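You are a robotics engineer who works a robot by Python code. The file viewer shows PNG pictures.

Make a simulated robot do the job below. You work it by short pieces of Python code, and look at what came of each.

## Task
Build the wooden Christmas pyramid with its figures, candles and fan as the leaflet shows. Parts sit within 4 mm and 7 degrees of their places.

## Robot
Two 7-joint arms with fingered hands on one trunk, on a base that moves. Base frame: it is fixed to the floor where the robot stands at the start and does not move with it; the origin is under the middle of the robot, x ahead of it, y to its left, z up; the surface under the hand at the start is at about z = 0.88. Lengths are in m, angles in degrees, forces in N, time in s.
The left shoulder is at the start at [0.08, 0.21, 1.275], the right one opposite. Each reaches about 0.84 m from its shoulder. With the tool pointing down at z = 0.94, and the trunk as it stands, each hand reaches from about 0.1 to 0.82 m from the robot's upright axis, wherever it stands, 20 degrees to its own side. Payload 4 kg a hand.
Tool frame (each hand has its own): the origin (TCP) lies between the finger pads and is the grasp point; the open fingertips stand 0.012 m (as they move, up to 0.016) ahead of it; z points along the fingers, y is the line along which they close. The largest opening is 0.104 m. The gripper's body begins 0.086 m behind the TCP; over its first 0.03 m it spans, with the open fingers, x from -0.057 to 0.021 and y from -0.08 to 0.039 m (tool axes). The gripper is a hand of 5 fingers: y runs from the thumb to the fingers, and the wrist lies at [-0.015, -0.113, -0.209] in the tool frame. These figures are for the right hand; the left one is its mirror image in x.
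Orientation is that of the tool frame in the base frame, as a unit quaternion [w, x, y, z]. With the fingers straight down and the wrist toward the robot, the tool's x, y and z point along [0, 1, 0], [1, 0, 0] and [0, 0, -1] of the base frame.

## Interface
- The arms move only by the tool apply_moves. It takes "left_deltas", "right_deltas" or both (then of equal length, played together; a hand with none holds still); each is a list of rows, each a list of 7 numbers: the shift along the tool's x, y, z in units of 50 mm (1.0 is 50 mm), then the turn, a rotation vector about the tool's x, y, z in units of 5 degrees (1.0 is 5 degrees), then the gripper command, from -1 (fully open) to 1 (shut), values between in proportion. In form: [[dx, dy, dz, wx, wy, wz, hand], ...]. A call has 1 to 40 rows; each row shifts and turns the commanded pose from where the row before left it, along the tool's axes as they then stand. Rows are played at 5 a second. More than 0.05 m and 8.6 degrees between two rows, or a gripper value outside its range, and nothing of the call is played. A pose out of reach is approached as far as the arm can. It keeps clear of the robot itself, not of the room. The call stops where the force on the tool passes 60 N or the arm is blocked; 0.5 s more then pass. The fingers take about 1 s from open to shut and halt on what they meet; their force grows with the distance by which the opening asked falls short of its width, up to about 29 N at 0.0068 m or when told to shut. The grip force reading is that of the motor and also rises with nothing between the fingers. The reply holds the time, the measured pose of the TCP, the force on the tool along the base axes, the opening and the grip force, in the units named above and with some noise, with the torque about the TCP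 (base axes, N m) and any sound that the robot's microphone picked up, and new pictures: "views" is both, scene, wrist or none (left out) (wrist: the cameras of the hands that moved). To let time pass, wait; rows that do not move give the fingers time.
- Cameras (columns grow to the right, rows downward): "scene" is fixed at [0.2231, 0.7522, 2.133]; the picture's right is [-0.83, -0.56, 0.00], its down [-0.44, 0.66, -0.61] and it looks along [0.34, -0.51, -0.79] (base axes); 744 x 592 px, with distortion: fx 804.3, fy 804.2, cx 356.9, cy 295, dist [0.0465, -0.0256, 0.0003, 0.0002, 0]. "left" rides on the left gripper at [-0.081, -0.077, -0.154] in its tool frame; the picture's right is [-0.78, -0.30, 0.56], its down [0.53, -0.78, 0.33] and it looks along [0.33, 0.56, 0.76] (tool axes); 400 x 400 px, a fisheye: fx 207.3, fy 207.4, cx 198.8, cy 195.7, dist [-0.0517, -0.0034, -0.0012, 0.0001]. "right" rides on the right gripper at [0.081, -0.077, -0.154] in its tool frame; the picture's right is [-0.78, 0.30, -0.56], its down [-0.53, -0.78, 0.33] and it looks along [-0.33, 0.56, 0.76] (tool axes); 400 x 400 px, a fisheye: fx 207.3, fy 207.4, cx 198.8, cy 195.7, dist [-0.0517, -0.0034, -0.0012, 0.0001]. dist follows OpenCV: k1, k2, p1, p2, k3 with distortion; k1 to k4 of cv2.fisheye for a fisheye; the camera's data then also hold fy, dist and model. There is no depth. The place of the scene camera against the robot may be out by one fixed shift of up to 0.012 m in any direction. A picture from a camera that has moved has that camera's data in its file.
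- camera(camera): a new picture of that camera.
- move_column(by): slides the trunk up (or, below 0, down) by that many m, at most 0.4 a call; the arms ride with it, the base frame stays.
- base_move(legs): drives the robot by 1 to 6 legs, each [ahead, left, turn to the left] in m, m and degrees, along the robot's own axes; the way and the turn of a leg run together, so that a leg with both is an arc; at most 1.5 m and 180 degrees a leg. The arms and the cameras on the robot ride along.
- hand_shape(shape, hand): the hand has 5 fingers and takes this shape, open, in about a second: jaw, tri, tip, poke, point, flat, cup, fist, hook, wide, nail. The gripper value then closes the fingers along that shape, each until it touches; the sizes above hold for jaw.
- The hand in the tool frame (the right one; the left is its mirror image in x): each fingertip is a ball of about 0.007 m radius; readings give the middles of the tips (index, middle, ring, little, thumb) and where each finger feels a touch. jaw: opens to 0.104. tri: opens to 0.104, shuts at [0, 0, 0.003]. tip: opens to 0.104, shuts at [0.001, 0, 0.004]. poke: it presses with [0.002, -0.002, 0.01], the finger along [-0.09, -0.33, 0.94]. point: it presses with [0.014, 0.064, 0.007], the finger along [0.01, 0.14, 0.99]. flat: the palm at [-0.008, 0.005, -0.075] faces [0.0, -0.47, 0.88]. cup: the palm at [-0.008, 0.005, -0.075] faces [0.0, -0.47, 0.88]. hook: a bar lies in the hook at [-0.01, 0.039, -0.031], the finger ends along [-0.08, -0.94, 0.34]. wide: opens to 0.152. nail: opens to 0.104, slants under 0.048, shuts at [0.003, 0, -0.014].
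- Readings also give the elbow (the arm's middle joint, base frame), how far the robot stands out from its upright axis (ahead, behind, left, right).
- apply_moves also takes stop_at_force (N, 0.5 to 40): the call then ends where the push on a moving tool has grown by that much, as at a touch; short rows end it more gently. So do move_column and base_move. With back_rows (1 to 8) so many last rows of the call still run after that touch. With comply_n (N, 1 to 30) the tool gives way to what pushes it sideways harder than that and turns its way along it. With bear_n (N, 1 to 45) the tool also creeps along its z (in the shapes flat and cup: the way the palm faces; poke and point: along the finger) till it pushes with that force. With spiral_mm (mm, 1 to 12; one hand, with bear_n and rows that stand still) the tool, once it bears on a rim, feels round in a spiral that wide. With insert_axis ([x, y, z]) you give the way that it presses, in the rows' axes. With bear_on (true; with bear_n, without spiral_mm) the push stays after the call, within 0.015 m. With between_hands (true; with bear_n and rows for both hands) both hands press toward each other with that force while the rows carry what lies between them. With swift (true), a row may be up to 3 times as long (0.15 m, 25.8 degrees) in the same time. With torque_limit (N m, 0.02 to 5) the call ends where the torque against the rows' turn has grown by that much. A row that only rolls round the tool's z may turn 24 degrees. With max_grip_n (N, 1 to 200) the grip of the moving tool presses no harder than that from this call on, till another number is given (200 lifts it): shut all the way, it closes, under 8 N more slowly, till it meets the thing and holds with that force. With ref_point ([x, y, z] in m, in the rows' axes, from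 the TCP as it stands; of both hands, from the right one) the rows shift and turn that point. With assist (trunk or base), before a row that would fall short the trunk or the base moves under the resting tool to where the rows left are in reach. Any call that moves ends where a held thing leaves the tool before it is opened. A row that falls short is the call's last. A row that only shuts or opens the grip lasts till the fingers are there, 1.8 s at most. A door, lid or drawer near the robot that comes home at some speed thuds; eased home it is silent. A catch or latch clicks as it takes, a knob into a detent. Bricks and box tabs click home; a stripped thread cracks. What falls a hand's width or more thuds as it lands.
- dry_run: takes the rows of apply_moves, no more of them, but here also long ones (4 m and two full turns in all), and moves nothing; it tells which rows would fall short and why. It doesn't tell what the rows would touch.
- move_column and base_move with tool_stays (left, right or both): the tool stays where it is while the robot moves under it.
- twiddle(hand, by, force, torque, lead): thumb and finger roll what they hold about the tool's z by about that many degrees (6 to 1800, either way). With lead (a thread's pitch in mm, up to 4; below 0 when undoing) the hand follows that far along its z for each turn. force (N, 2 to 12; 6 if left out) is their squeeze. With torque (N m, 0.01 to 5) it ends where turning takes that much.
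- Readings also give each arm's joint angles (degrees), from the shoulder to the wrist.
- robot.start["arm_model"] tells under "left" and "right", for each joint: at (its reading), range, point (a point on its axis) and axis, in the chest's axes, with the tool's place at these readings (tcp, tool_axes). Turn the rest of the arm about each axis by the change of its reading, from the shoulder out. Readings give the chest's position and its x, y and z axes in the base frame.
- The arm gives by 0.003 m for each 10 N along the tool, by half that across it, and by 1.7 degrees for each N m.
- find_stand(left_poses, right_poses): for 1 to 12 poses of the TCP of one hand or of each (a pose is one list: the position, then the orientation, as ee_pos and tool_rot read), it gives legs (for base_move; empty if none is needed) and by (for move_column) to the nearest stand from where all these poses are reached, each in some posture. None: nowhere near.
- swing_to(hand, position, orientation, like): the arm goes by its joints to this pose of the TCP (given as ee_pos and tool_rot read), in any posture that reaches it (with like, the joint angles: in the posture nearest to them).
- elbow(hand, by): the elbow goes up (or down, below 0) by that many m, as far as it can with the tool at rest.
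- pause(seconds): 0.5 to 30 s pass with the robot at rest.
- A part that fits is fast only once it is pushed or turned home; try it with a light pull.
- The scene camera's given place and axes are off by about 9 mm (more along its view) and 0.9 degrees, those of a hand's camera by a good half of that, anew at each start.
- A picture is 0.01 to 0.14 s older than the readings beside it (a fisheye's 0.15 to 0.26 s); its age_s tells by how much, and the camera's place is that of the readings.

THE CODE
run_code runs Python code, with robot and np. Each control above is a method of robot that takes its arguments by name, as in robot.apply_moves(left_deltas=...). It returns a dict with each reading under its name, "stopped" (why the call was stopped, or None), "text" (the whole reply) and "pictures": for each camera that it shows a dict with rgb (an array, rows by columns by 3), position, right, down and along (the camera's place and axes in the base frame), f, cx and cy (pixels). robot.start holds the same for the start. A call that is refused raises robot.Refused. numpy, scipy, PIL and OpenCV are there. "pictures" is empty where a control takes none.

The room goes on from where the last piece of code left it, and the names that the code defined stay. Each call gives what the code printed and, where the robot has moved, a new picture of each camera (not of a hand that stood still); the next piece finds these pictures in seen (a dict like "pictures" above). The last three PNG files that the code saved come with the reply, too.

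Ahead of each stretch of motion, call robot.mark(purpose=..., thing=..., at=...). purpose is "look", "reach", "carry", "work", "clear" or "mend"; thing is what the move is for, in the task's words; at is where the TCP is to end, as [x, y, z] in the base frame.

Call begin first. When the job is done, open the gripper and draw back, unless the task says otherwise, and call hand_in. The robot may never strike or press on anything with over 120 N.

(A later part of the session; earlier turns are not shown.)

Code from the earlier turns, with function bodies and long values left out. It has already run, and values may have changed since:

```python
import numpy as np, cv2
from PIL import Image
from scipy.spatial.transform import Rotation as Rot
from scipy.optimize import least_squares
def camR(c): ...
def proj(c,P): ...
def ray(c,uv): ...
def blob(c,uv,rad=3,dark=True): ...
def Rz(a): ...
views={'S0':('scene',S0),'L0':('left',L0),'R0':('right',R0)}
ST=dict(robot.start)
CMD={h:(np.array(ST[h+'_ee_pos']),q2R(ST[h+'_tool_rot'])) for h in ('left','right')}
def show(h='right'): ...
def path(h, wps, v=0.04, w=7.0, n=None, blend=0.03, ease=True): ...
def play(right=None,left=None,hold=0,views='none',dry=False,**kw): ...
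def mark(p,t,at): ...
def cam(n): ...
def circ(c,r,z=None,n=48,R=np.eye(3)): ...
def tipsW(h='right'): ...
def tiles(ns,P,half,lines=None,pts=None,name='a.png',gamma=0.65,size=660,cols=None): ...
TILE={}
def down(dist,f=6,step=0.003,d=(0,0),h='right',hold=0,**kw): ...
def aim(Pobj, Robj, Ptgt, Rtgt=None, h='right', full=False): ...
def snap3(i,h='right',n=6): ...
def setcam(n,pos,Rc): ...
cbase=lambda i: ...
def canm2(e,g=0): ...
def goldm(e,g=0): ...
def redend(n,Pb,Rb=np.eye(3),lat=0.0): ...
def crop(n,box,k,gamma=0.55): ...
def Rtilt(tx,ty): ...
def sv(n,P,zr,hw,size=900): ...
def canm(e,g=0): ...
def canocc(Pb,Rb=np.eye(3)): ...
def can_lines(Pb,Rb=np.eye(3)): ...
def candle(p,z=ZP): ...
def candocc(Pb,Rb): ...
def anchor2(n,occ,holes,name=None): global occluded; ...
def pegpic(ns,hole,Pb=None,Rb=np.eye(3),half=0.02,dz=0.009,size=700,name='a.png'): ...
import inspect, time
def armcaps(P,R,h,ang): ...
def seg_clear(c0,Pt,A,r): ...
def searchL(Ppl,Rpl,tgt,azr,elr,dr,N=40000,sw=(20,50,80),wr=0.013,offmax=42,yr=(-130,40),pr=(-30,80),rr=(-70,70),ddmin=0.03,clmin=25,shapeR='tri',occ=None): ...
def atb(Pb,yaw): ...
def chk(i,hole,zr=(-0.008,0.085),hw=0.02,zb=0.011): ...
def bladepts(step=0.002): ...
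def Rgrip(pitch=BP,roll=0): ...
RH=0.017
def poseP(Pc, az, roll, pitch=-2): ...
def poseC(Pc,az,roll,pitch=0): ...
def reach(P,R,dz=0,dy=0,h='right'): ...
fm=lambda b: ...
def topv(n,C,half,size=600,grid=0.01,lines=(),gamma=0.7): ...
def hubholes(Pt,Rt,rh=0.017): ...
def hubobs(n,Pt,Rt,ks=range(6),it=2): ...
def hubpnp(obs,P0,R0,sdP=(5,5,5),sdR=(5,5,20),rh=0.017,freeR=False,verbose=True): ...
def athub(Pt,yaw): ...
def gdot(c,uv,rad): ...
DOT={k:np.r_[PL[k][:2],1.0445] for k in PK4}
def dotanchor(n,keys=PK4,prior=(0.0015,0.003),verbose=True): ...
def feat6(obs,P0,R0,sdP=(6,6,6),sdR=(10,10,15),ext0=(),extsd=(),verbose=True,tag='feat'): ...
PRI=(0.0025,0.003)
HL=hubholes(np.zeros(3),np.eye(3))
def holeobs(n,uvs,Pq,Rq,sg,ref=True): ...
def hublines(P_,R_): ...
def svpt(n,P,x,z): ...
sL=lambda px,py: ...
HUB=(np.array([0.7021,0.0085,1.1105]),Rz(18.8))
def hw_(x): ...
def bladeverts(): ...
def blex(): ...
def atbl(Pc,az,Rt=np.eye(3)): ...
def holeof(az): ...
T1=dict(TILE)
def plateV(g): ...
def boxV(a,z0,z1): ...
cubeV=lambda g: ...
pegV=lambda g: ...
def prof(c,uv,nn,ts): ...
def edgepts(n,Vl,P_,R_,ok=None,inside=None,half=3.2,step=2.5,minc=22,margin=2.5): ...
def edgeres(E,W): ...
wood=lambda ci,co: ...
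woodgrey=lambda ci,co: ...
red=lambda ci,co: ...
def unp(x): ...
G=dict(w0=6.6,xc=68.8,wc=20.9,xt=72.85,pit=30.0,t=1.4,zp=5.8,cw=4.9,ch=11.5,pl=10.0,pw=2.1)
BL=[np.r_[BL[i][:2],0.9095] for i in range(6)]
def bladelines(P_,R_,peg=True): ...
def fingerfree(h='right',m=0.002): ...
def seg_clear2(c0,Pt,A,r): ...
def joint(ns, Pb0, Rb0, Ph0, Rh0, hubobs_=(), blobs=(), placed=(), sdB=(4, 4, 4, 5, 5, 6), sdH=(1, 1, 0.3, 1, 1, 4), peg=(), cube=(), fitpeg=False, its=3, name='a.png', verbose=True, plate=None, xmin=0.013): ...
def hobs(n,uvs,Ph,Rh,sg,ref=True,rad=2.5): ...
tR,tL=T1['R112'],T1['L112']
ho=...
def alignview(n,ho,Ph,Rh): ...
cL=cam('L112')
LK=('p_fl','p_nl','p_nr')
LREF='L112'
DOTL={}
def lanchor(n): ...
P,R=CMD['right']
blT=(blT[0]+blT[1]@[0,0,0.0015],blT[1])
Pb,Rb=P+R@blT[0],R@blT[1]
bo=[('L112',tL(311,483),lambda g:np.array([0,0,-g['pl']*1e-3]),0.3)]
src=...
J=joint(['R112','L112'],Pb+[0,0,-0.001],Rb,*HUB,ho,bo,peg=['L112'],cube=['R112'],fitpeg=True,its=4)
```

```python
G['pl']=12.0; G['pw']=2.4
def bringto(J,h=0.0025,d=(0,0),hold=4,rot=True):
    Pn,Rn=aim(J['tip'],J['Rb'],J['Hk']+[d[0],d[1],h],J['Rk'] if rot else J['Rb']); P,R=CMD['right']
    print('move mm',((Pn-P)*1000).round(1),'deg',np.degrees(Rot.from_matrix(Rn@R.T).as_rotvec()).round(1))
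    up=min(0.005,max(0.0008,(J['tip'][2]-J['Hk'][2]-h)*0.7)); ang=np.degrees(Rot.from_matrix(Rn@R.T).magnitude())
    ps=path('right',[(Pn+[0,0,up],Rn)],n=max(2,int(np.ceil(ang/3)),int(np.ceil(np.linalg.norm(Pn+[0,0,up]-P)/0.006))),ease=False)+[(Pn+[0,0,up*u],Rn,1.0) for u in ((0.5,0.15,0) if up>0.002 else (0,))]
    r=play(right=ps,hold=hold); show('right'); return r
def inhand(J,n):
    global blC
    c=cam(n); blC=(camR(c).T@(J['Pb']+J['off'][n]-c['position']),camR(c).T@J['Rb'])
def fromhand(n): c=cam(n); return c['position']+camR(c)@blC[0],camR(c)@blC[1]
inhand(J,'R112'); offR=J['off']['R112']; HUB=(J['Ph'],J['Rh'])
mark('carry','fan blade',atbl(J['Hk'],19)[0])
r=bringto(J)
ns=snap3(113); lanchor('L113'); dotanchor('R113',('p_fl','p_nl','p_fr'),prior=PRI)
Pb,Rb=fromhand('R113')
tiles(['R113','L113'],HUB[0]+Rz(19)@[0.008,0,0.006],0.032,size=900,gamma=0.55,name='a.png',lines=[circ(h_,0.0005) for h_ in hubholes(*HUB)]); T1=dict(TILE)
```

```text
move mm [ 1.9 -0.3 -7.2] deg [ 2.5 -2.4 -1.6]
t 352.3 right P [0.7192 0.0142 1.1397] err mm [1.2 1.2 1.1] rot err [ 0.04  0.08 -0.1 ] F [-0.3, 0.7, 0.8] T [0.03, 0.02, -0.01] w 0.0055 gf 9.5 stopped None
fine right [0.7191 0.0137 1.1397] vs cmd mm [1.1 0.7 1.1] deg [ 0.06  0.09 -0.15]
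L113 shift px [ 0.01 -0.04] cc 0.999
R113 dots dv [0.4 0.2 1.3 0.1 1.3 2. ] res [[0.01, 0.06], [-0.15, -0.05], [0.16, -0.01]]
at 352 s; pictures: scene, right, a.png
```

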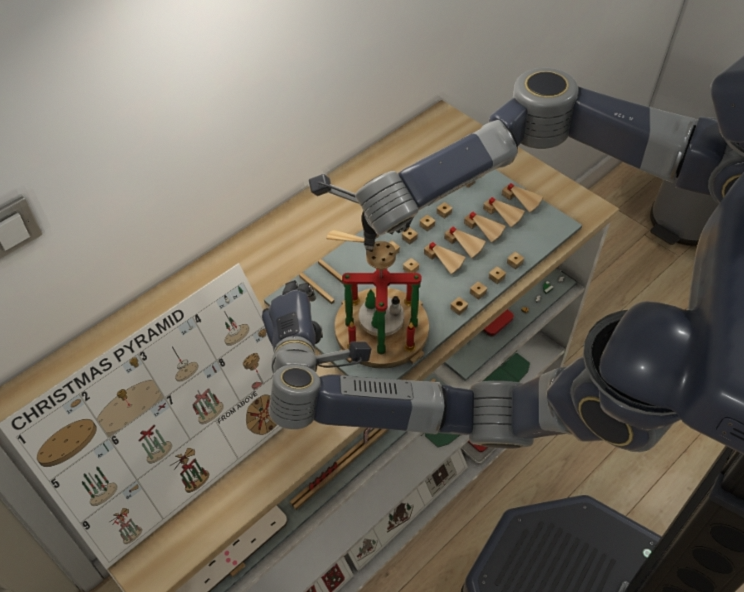

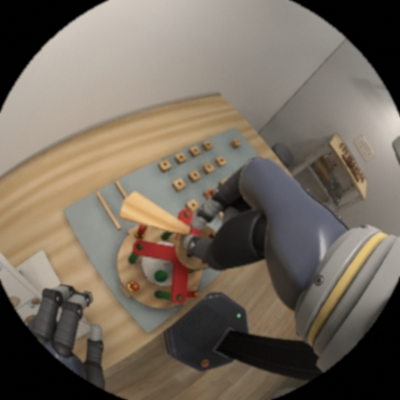

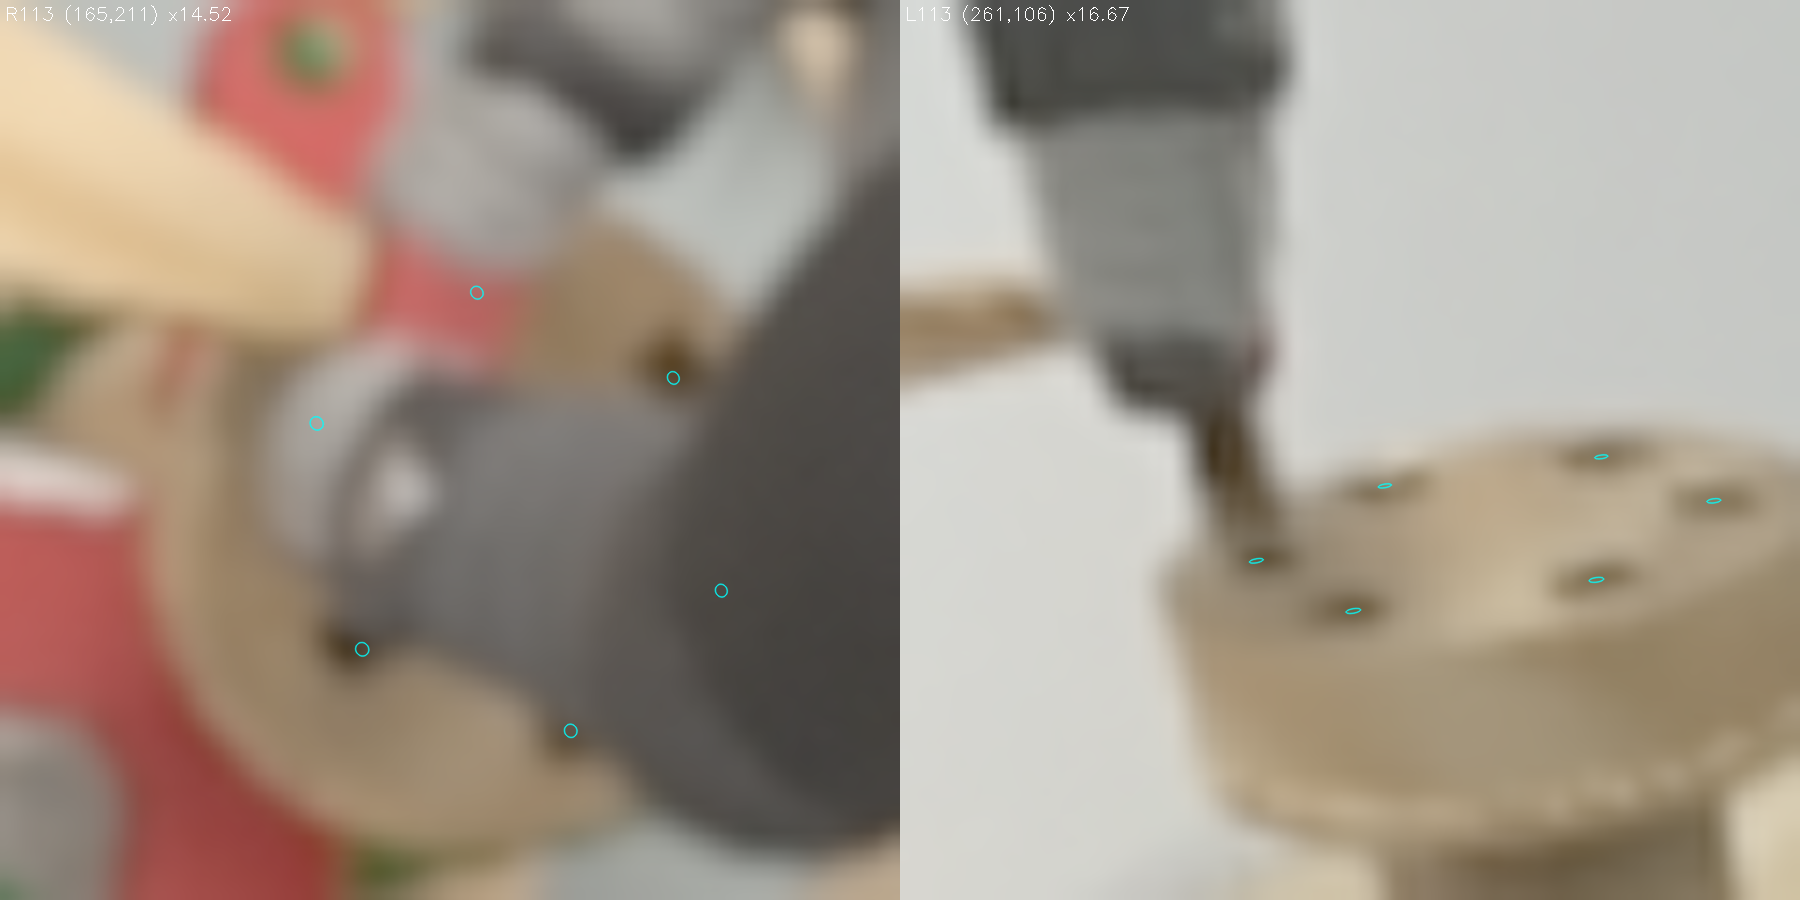

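```python
ks=('p_fl','p_nl','p_fr'); dotanchor('R112',ks,prior=PRI)
J0=joint(['R112','L112'],J['Pb'],J['Rb'],*HUB,ho,bo,peg=['L112'],its=2,name=None); inhand(J0,'R112')
Pb,Rb=fromhand('R113'); Pb=Pb-J0['off']['R112']; print('by hand motion: tip-hole',((Pb-Rb[:,2]*0.012-J0['Hk'])*1000).round(2),np.degrees(Rot.from_matrix(J0['Rk'].T@Rb).as_rotvec()).round(1))
tR,tL=T1['R113'],T1['L113']
ho3=hobs('R113',[tR(350,645),tR(572,735),tR(668,370)],*HUB,0.6,False)+hobs('L113',[tL(*p) for p in ((455,610),(694,581),(813,501),(703,456),(485,487))],*HUB,0.3,False)
J=joint(['R113','L113'],Pb,Rb,J0['Ph'],J0['Rh'],ho3,[],sdH=(0.3,0.3,0.2,0.4,0.4,1),sdB=(1,1,1,1,1,1),peg=['L113'],its=3,name=None)
Image.fromarray(np.hstack([sv('L113',J['Hk'],(-0.008,0.028),0.018),topv('R113',J['Ph']+J['off']['R113'],0.035,900,0.005)])).save('a.png')
```

```text
R112 dots dv [ 0.   0.4 -0.6 -0.4  0.6  1.5] res [[0.05, -0.02], [-0.1, 0.04], [0.05, -0.01]]
edges [('R112', 'p', 45, 0.27), ('L112', 'u', 28, 0.28), ('L112', 'g', 12, 0.29)] pts [[-1.0, 0.7], [-0.0, 0.0], [0.9, -0.7], [0.5, -0.1], [-1.8, 0.0], [1.1, -0.1], [0.7, -0.1], [0.1, 0.2], [-1.0, 0.0], [0.6, 0.1], [1.0, -1.5]]
hub [0.7019 0.0089 1.1106] yaw 18.9 tilt [0.3 0.3] Roff [0.9 0.2 2.6] grow [ 0.03  0.11 -0.  ] peg 12.0 2.42
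tip-hole mm [-2.82 -0.89  9.61] roll,droop,yaw [-1.7  3.   1.6] sd [0.33 0.46 0.32 0.85 0.62 0.71]
by hand motion: tip-hole [ 0.9  -1.06  2.32] [-0.1 -0.  -0.2]
edges [('R113', 'p', 45, 0.26), ('L113', 'u', 28, 0.35), ('L113', 'g', 11, 0.29)] pts [[0.1, -0.5], [-1.2, 0.5], [0.2, -0.1], [-0.6, 0.2], [0.5, -0.2], [0.3, -0.1], [-0.4, 0.1], [0.1, -0.2]]
hub [0.7019 0.0089 1.1106] yaw 18.9 tilt [0.4 0.3] Roff [1.1 0.5 1.8] grow [ 0.   0.1 -0. ] peg 11.99 2.42
tip-hole mm [ 1.13 -1.69  2.6 ] roll,droop,yaw [-0.6  0.3 -0.2] sd [0.33 0.5  0.34 0.68 0.5  0.62]
at 352 s; pictures: a.png
```

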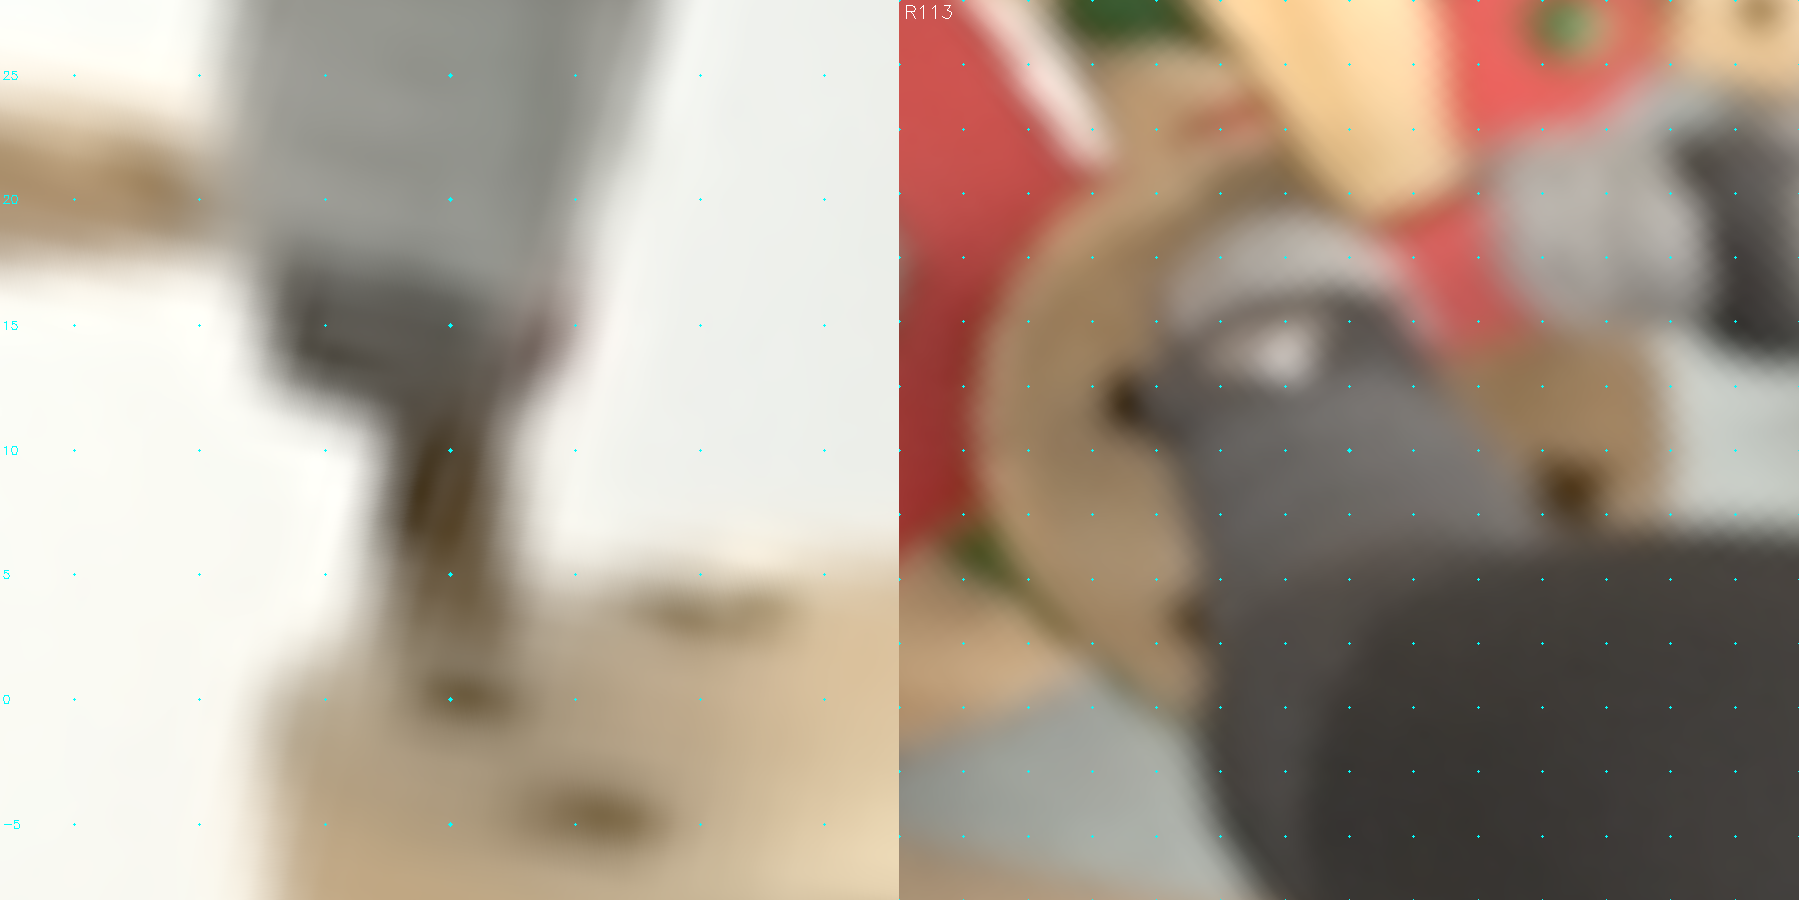

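```python
P,R=CMD['right']; d=np.array([-0.0010,0.0013,-0.0008])
r=play(right=[(P+d*[0.7,0.7,0],R,1.0),(P+d,R,1.0)],hold=4); show('right')
ns=snap3(114); lanchor('L114'); dotanchor('R114',ks,prior=PRI)
Pb,Rb=fromhand('R114'); Pb=Pb-J0['off']['R112']; print('by hand motion: tip-hole',((Pb-Rb[:,2]*0.012-J0['Hk'])*1000).round(2),np.degrees(Rot.from_matrix(J0['Rk'].T@Rb).as_rotvec()).round(1))
Image.fromarray(np.hstack([sv('L114',J['Hk'],(-0.008,0.028),0.018),topv('R114',J['Ph']+J['off']['R113'],0.035,900,0.005)])).save('a.png')
```

```text
t 353.6 right P [0.7169 0.0156 1.1382] err mm [-1.2  0.6 -0.7] rot err [-0.03  0.1   0.06] F [0.2, -0.2, -0.2] T [-0.01, 0.02, 0.0] w 0.0055 gf 8.8 stopped None
fine right [0.7174 0.0152 1.1377] vs cmd mm [-0.7  0.2 -1.1] deg [-0.02  0.02  0.09]
L114 shift px [ 0.   -0.02] cc 1.0
R114 dots dv [ 0.2 -0.5  0.7  0.4  1.3  2.6] res [[0.08, 0.05], [-0.26, -0.0], [0.12, -0.05]]
by hand motion: tip-hole [-0.14  0.39  1.09] [-0.1 -0.  -0.1]
at 354 s; pictures: scene, a.png
```

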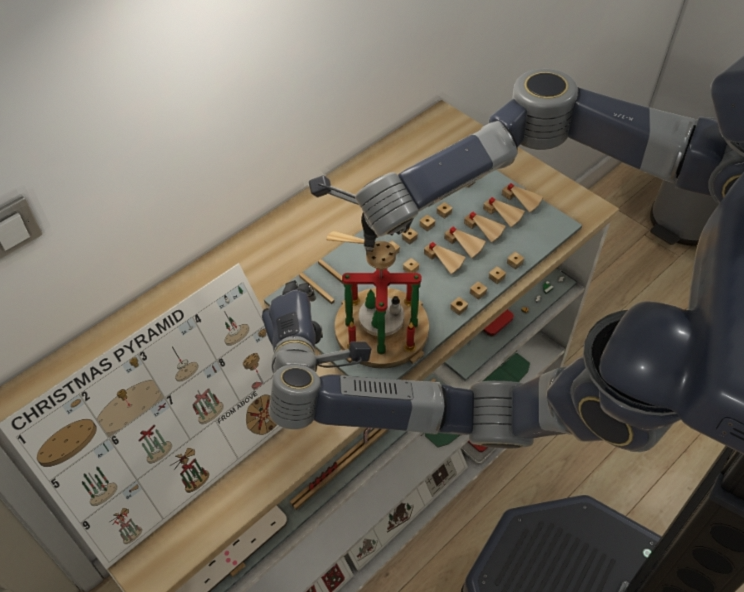

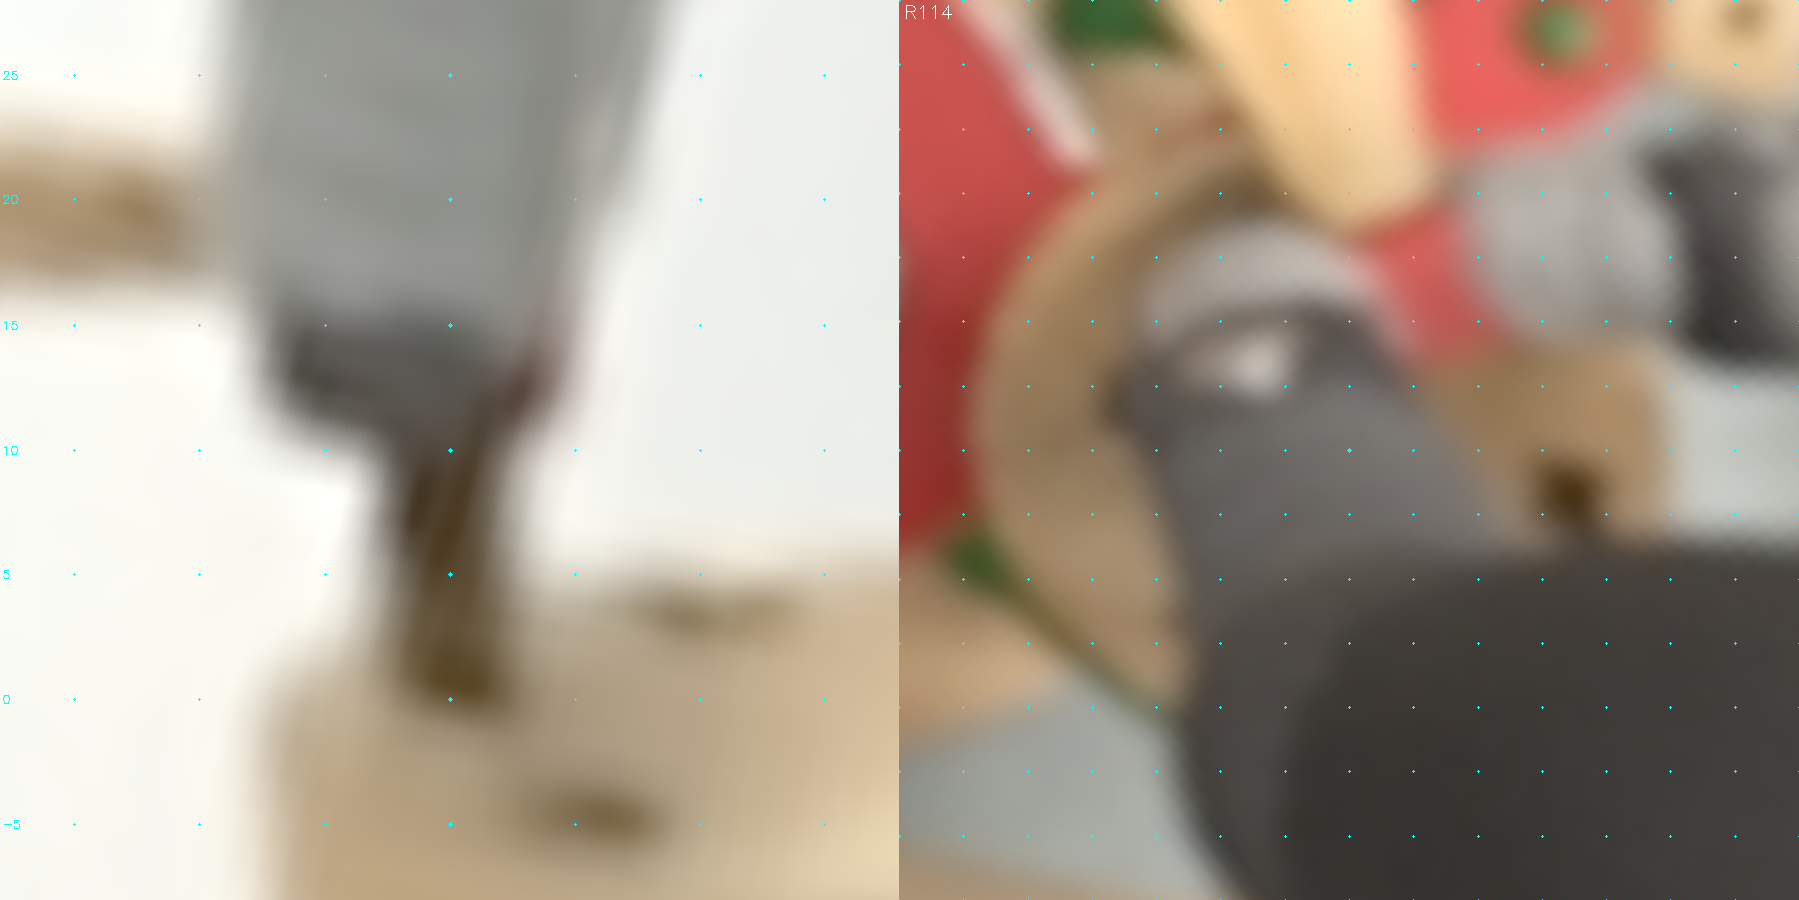

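```python
P,R=CMD['right']
mark('carry','fan blade',P-[0,0,0.013])
r=down(0.0145,f=2.2,step=0.0015)
ns=snap3(115); lanchor('L115'); dotanchor('R115',ks,prior=PRI)
Pb,Rb=fromhand('R115'); Pb=Pb-J0['off']['R112']; print('by hand motion: tip-hole',((Pb-Rb[:,2]*0.012-J0['Hk'])*1000).round(2),ST['right_touch'])
Image.fromarray(np.hstack([sv('L115',J['Hk'],(-0.035,0.035),0.05),topv('R115',J['Ph']+J['off']['R113'],0.06,600,0.01).repeat(1,0)[np.linspace(0,599,900).astype(int)][:,np.linspace(0,599,600).astype(int)]])).save('a.png')
```

```text
t 355.0 right P [0.7179 0.0153 1.1361] err mm [0. 0. 0.] rot err [0. 0. 0.] F [0.7, -0.1, 1.0] T [0.0, -0.03, 0.04] w 0.0055 gf 9.2 stopped stopped in row 4 (right hand): the force on the tool changed by as much as was asked; the commanded pose now lies on the row's line, as far along as the tool got
went down mm 1.6 {}
fine right [0.718  0.0156 1.136 ] vs cmd mm [ 0.1  0.3 -0.1] deg [ 0.05 -0.03 -0.01]
L115 shift px [ 0.04 -0.14] cc 0.999
R115 dots dv [ 0.7 -0.5  1.6  0.2  1.4  2.1] res [[0.04, 0.02], [-0.15, -0.02], [0.11, -0.01]]
by hand motion: tip-hole [ 0.04  0.09 -1.2 ] [[0.001, 0.0067, 0.0039], None, None, None, [0.0008, -0.0038, 0.003]]
at 355 s; pictures: scene, a.png
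```

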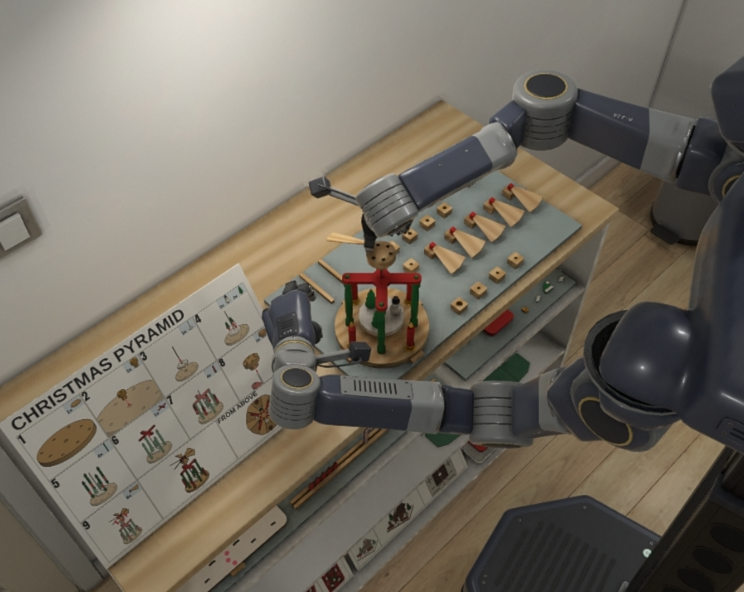

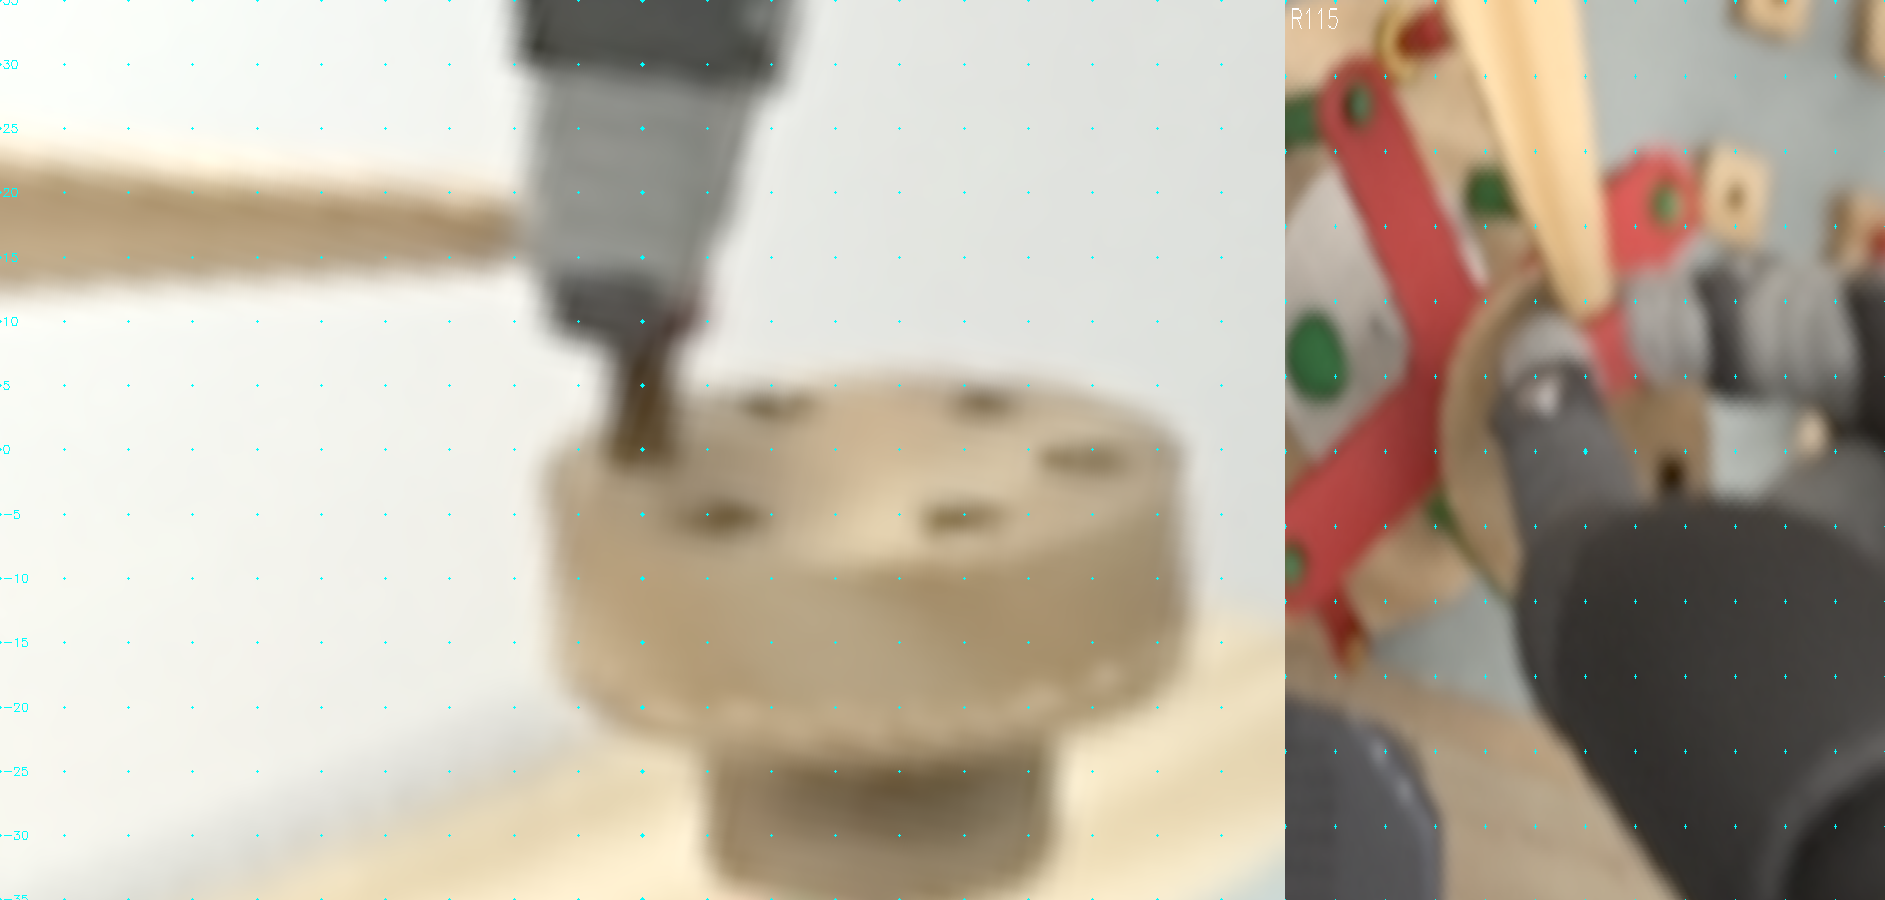

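```python
O_=J['Hk']; sL=lambda px,py: svpt('L115',O_,(px-642.5)/12.857,35-py/12.857)
ho5=hobs('L115',[sL(*p) for p in ((725,519),(958,520),(1083,461),(984,403),(773,407))],*HUB,0.3,False)
c=cam('R115'); u=blob(c,proj(c,hubholes(J['Ph'],J['Rh'])[5]+J['off']['R113'])[0],2.4); ho5+=hobs('R115',[u],*HUB,0.4,False)
J5=joint(['R115','L115'],Pb,Rb,J0['Ph'],J0['Rh'],ho5,[],sdH=(0.7,0.7,0.2,2,2,2),sdB=(1,1,1,1,1,1),peg=['L115'],its=3,name=None)
ims=[sv(n,O_,(-0.012,0.016),0.009,size=900) for n in ('L113','L114','L115')]
Image.fromarray(np.hstack(ims)).save('a.png')
tiles(['S113','S114','S115'],O_+[0,0,0.005],0.035,size=620,gamma=0.55,name='b.png')
```

```text
edges [('R115', 'p', 46, 0.25), ('L115', 'u', 28, 0.24), ('L115', 'g', 12, 0.33)] pts [[-0.4, -0.1], [0.2, 0.3], [0.4, -0.1], [-0.0, 0.7], [0.8, -0.5], [-8.2, 0.7]]
hub [0.7018 0.009  1.1107] yaw 19.4 tilt [2.1 1.5] Roff [-0.   1.6  5.6] grow [-0.16  0.11 -0.  ] peg 12.01 2.42
tip-hole mm [ 0.34 -0.19 -0.25] roll,droop,yaw [ 0.9 -1.6 -0.6] sd [0.44 0.73 0.4  0.88 0.84 0.71]
at 355 s; pictures: a.png, b.png
```

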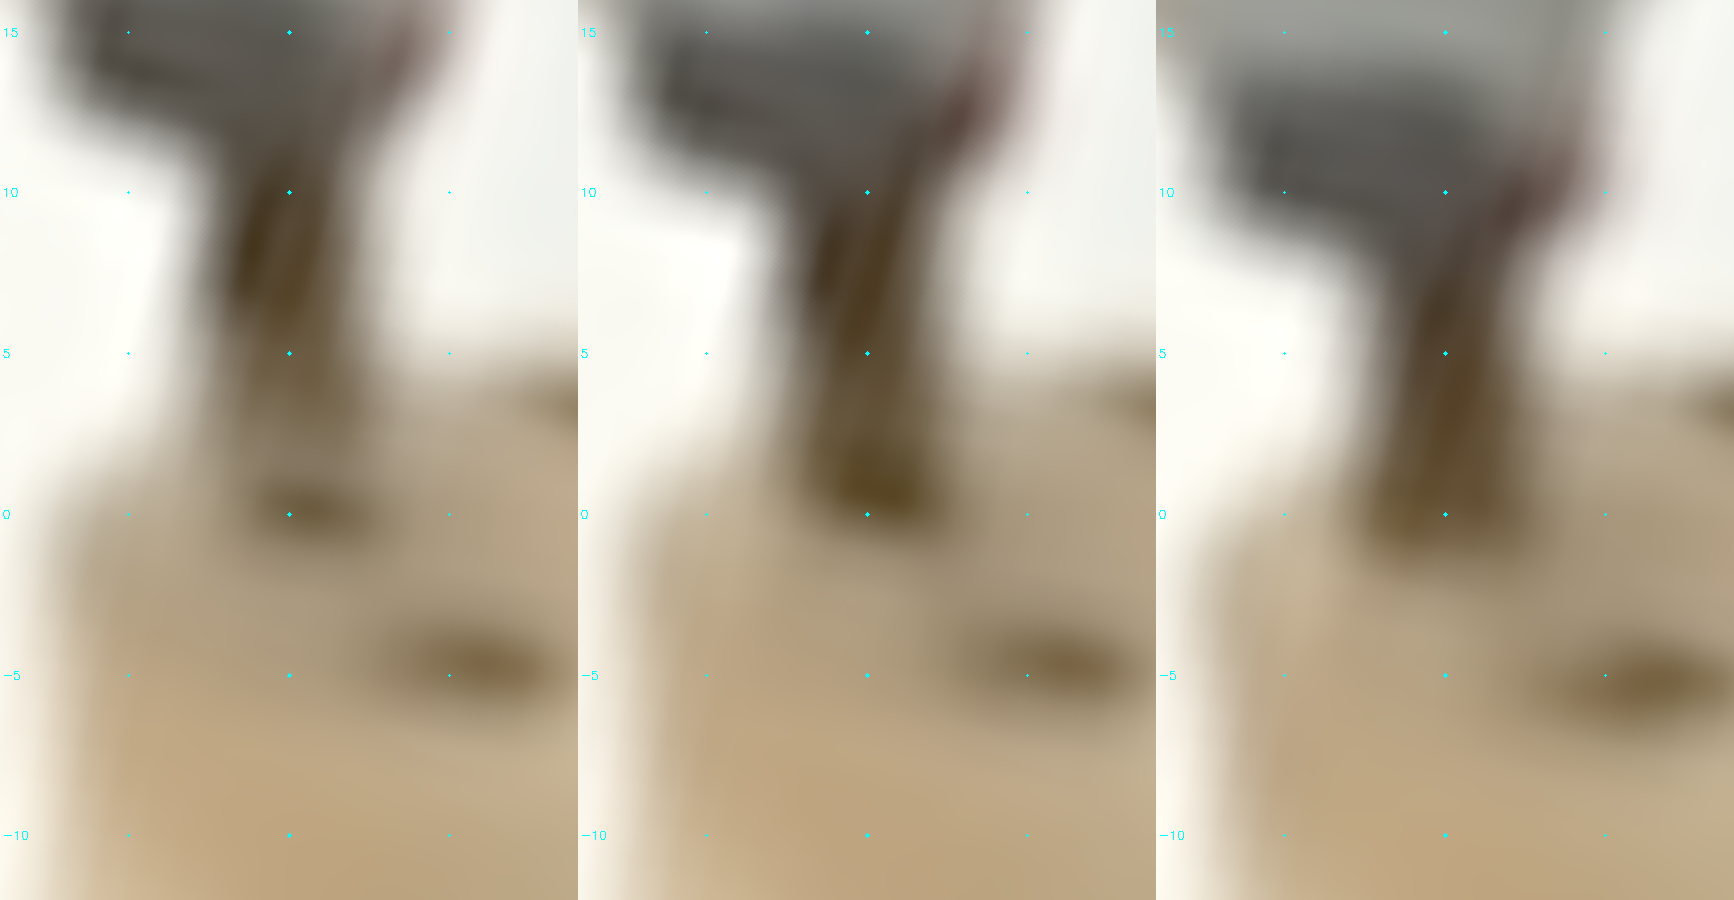

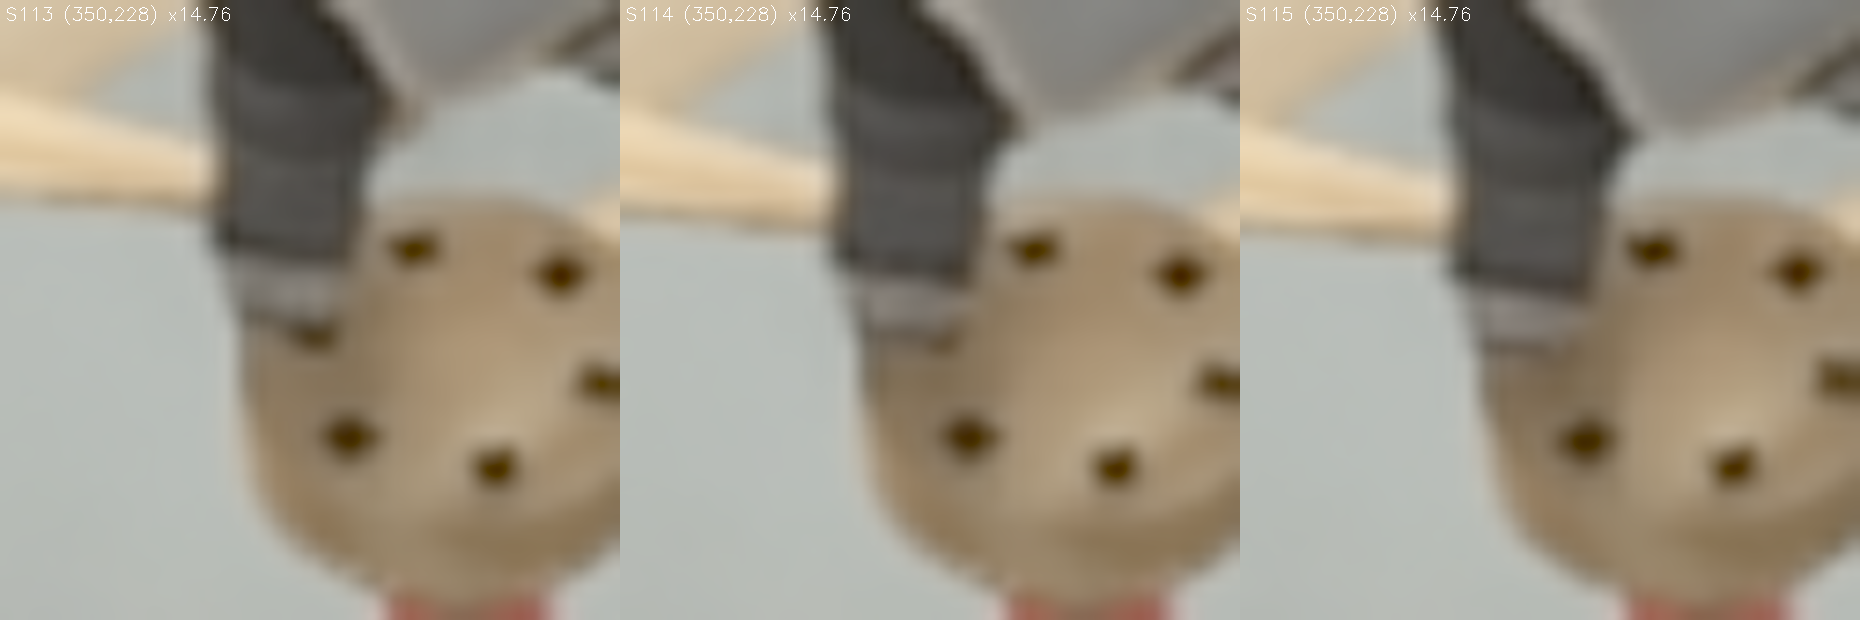

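```python
def sholes(n,Ph,Rh,ks,sg=0.25):
    c=cam(n); H=hubholes(Ph,Rh); return [(n,blob(c,proj(c,H[k])[0],2.4),HL[k],sg) for k in ks]
for i,hoL,Js in ((112,[o for o in ho if o[0]=='L112'],J0),(113,[o for o in ho3 if o[0]=='L113'],J),(114,[('L114',)+o[1:] for o in ho3 if o[0]=='L113'],J)):
    n='S%d'%i; dotanchor(n,('p_fl','p_nl','p_nr'),prior=PRI,verbose=False)
    Pb,Rb=fromhand('R%d'%i); Pb=Pb-J0['off']['R112']; print('==',i,'R says',((Pb-Rb[:,2]*0.012-J0['Hk'])*1000).round(2))
    Js=joint([n,'L%d'%i],Pb,Rb,J0['Ph'],J0['Rh'],hoL+sholes(n,J0['Ph'],J0['Rh'],(1,2,4,5)),bo if i==112 else [],sdH=(0.3,0.3,0.2,0.4,0.4,1),sdB=(3,3,3,3,3,0.5),peg=['L%d'%i],its=3,name='a.png' if i==114 else None)
```

```text
== 112 R says [-2.82 -0.89  9.61]
edges [('S112', 'p', 9, 0.2), ('L112', 'u', 29, 0.29), ('L112', 'g', 12, 0.21)] pts [[-1.8, -0.0], [0.6, -0.1], [0.2, 0.0], [0.0, 0.3], [-0.6, 0.1], [1.0, 0.1], [-0.7, 1.2], [0.6, -1.4], [0.1, 0.6], [0.1, -1.5], [1.3, -1.8]]
hub [0.7019 0.0089 1.1106] yaw 18.4 tilt [0.4 0.4] Roff [ 0.3 -0.6  0.6] grow [0.06 0.11 0.  ] peg 12.01 2.42
tip-hole mm [-2.   -2.55  9.22] roll,droop,yaw [-1.4  2.9  2.1] sd [0.37 0.6  0.3  0.84 0.45 0.61]
== 113 R says [ 0.9  -1.06  2.32]
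edges [('S113', 'p', 10, 0.15), ('L113', 'u', 28, 0.38), ('L113', 'g', 10, 0.29)] pts [[-0.8, 0.2], [0.3, -0.1], [0.2, 0.0], [-0.2, 0.1], [0.3, -0.3], [0.5, 1.1], [-0.1, -1.7], [-0.9, 0.8], [0.4, -0.8]]
hub [0.7019 0.0089 1.1106] yaw 18.6 tilt [0.3 0.3] Roff [ 0.4 -0.3  0.8] grow [ 0.03  0.07 -0.  ] peg 11.99 2.42
tip-hole mm [ 1.34 -2.06  2.64] roll,droop,yaw [-0.5  0.5  0.2] sd [0.37 0.57 0.38 0.84 0.52 0.59]
== 114 R says [-0.14  0.39  1.09]
edges [('S114', 'p', 4, 0.86), ('L114', 'u', 31, 0.51), ('L114', 'g', 12, 0.13)] pts [[-0.8, 0.2], [0.2, -0.1], [0.2, 0.1], [-0.2, 0.2], [0.3, -0.2], [0.9, 1.0], [-0.2, -1.5], [-0.8, 0.6], [0.3, -1.2]]
hub [0.7019 0.0089 1.1106] yaw 18.6 tilt [0.4 0.3] Roff [ 0.4 -0.3  0.8] grow [ 0.05  0.12 -0.  ] peg 12.05 2.42
tip-hole mm [0.14 0.2  1.12] roll,droop,yaw [ 0.2 -0.4  0.2] sd [0.51 0.86 0.41 0.89 0.52 0.61]
at 355 s; pictures: a.png
```

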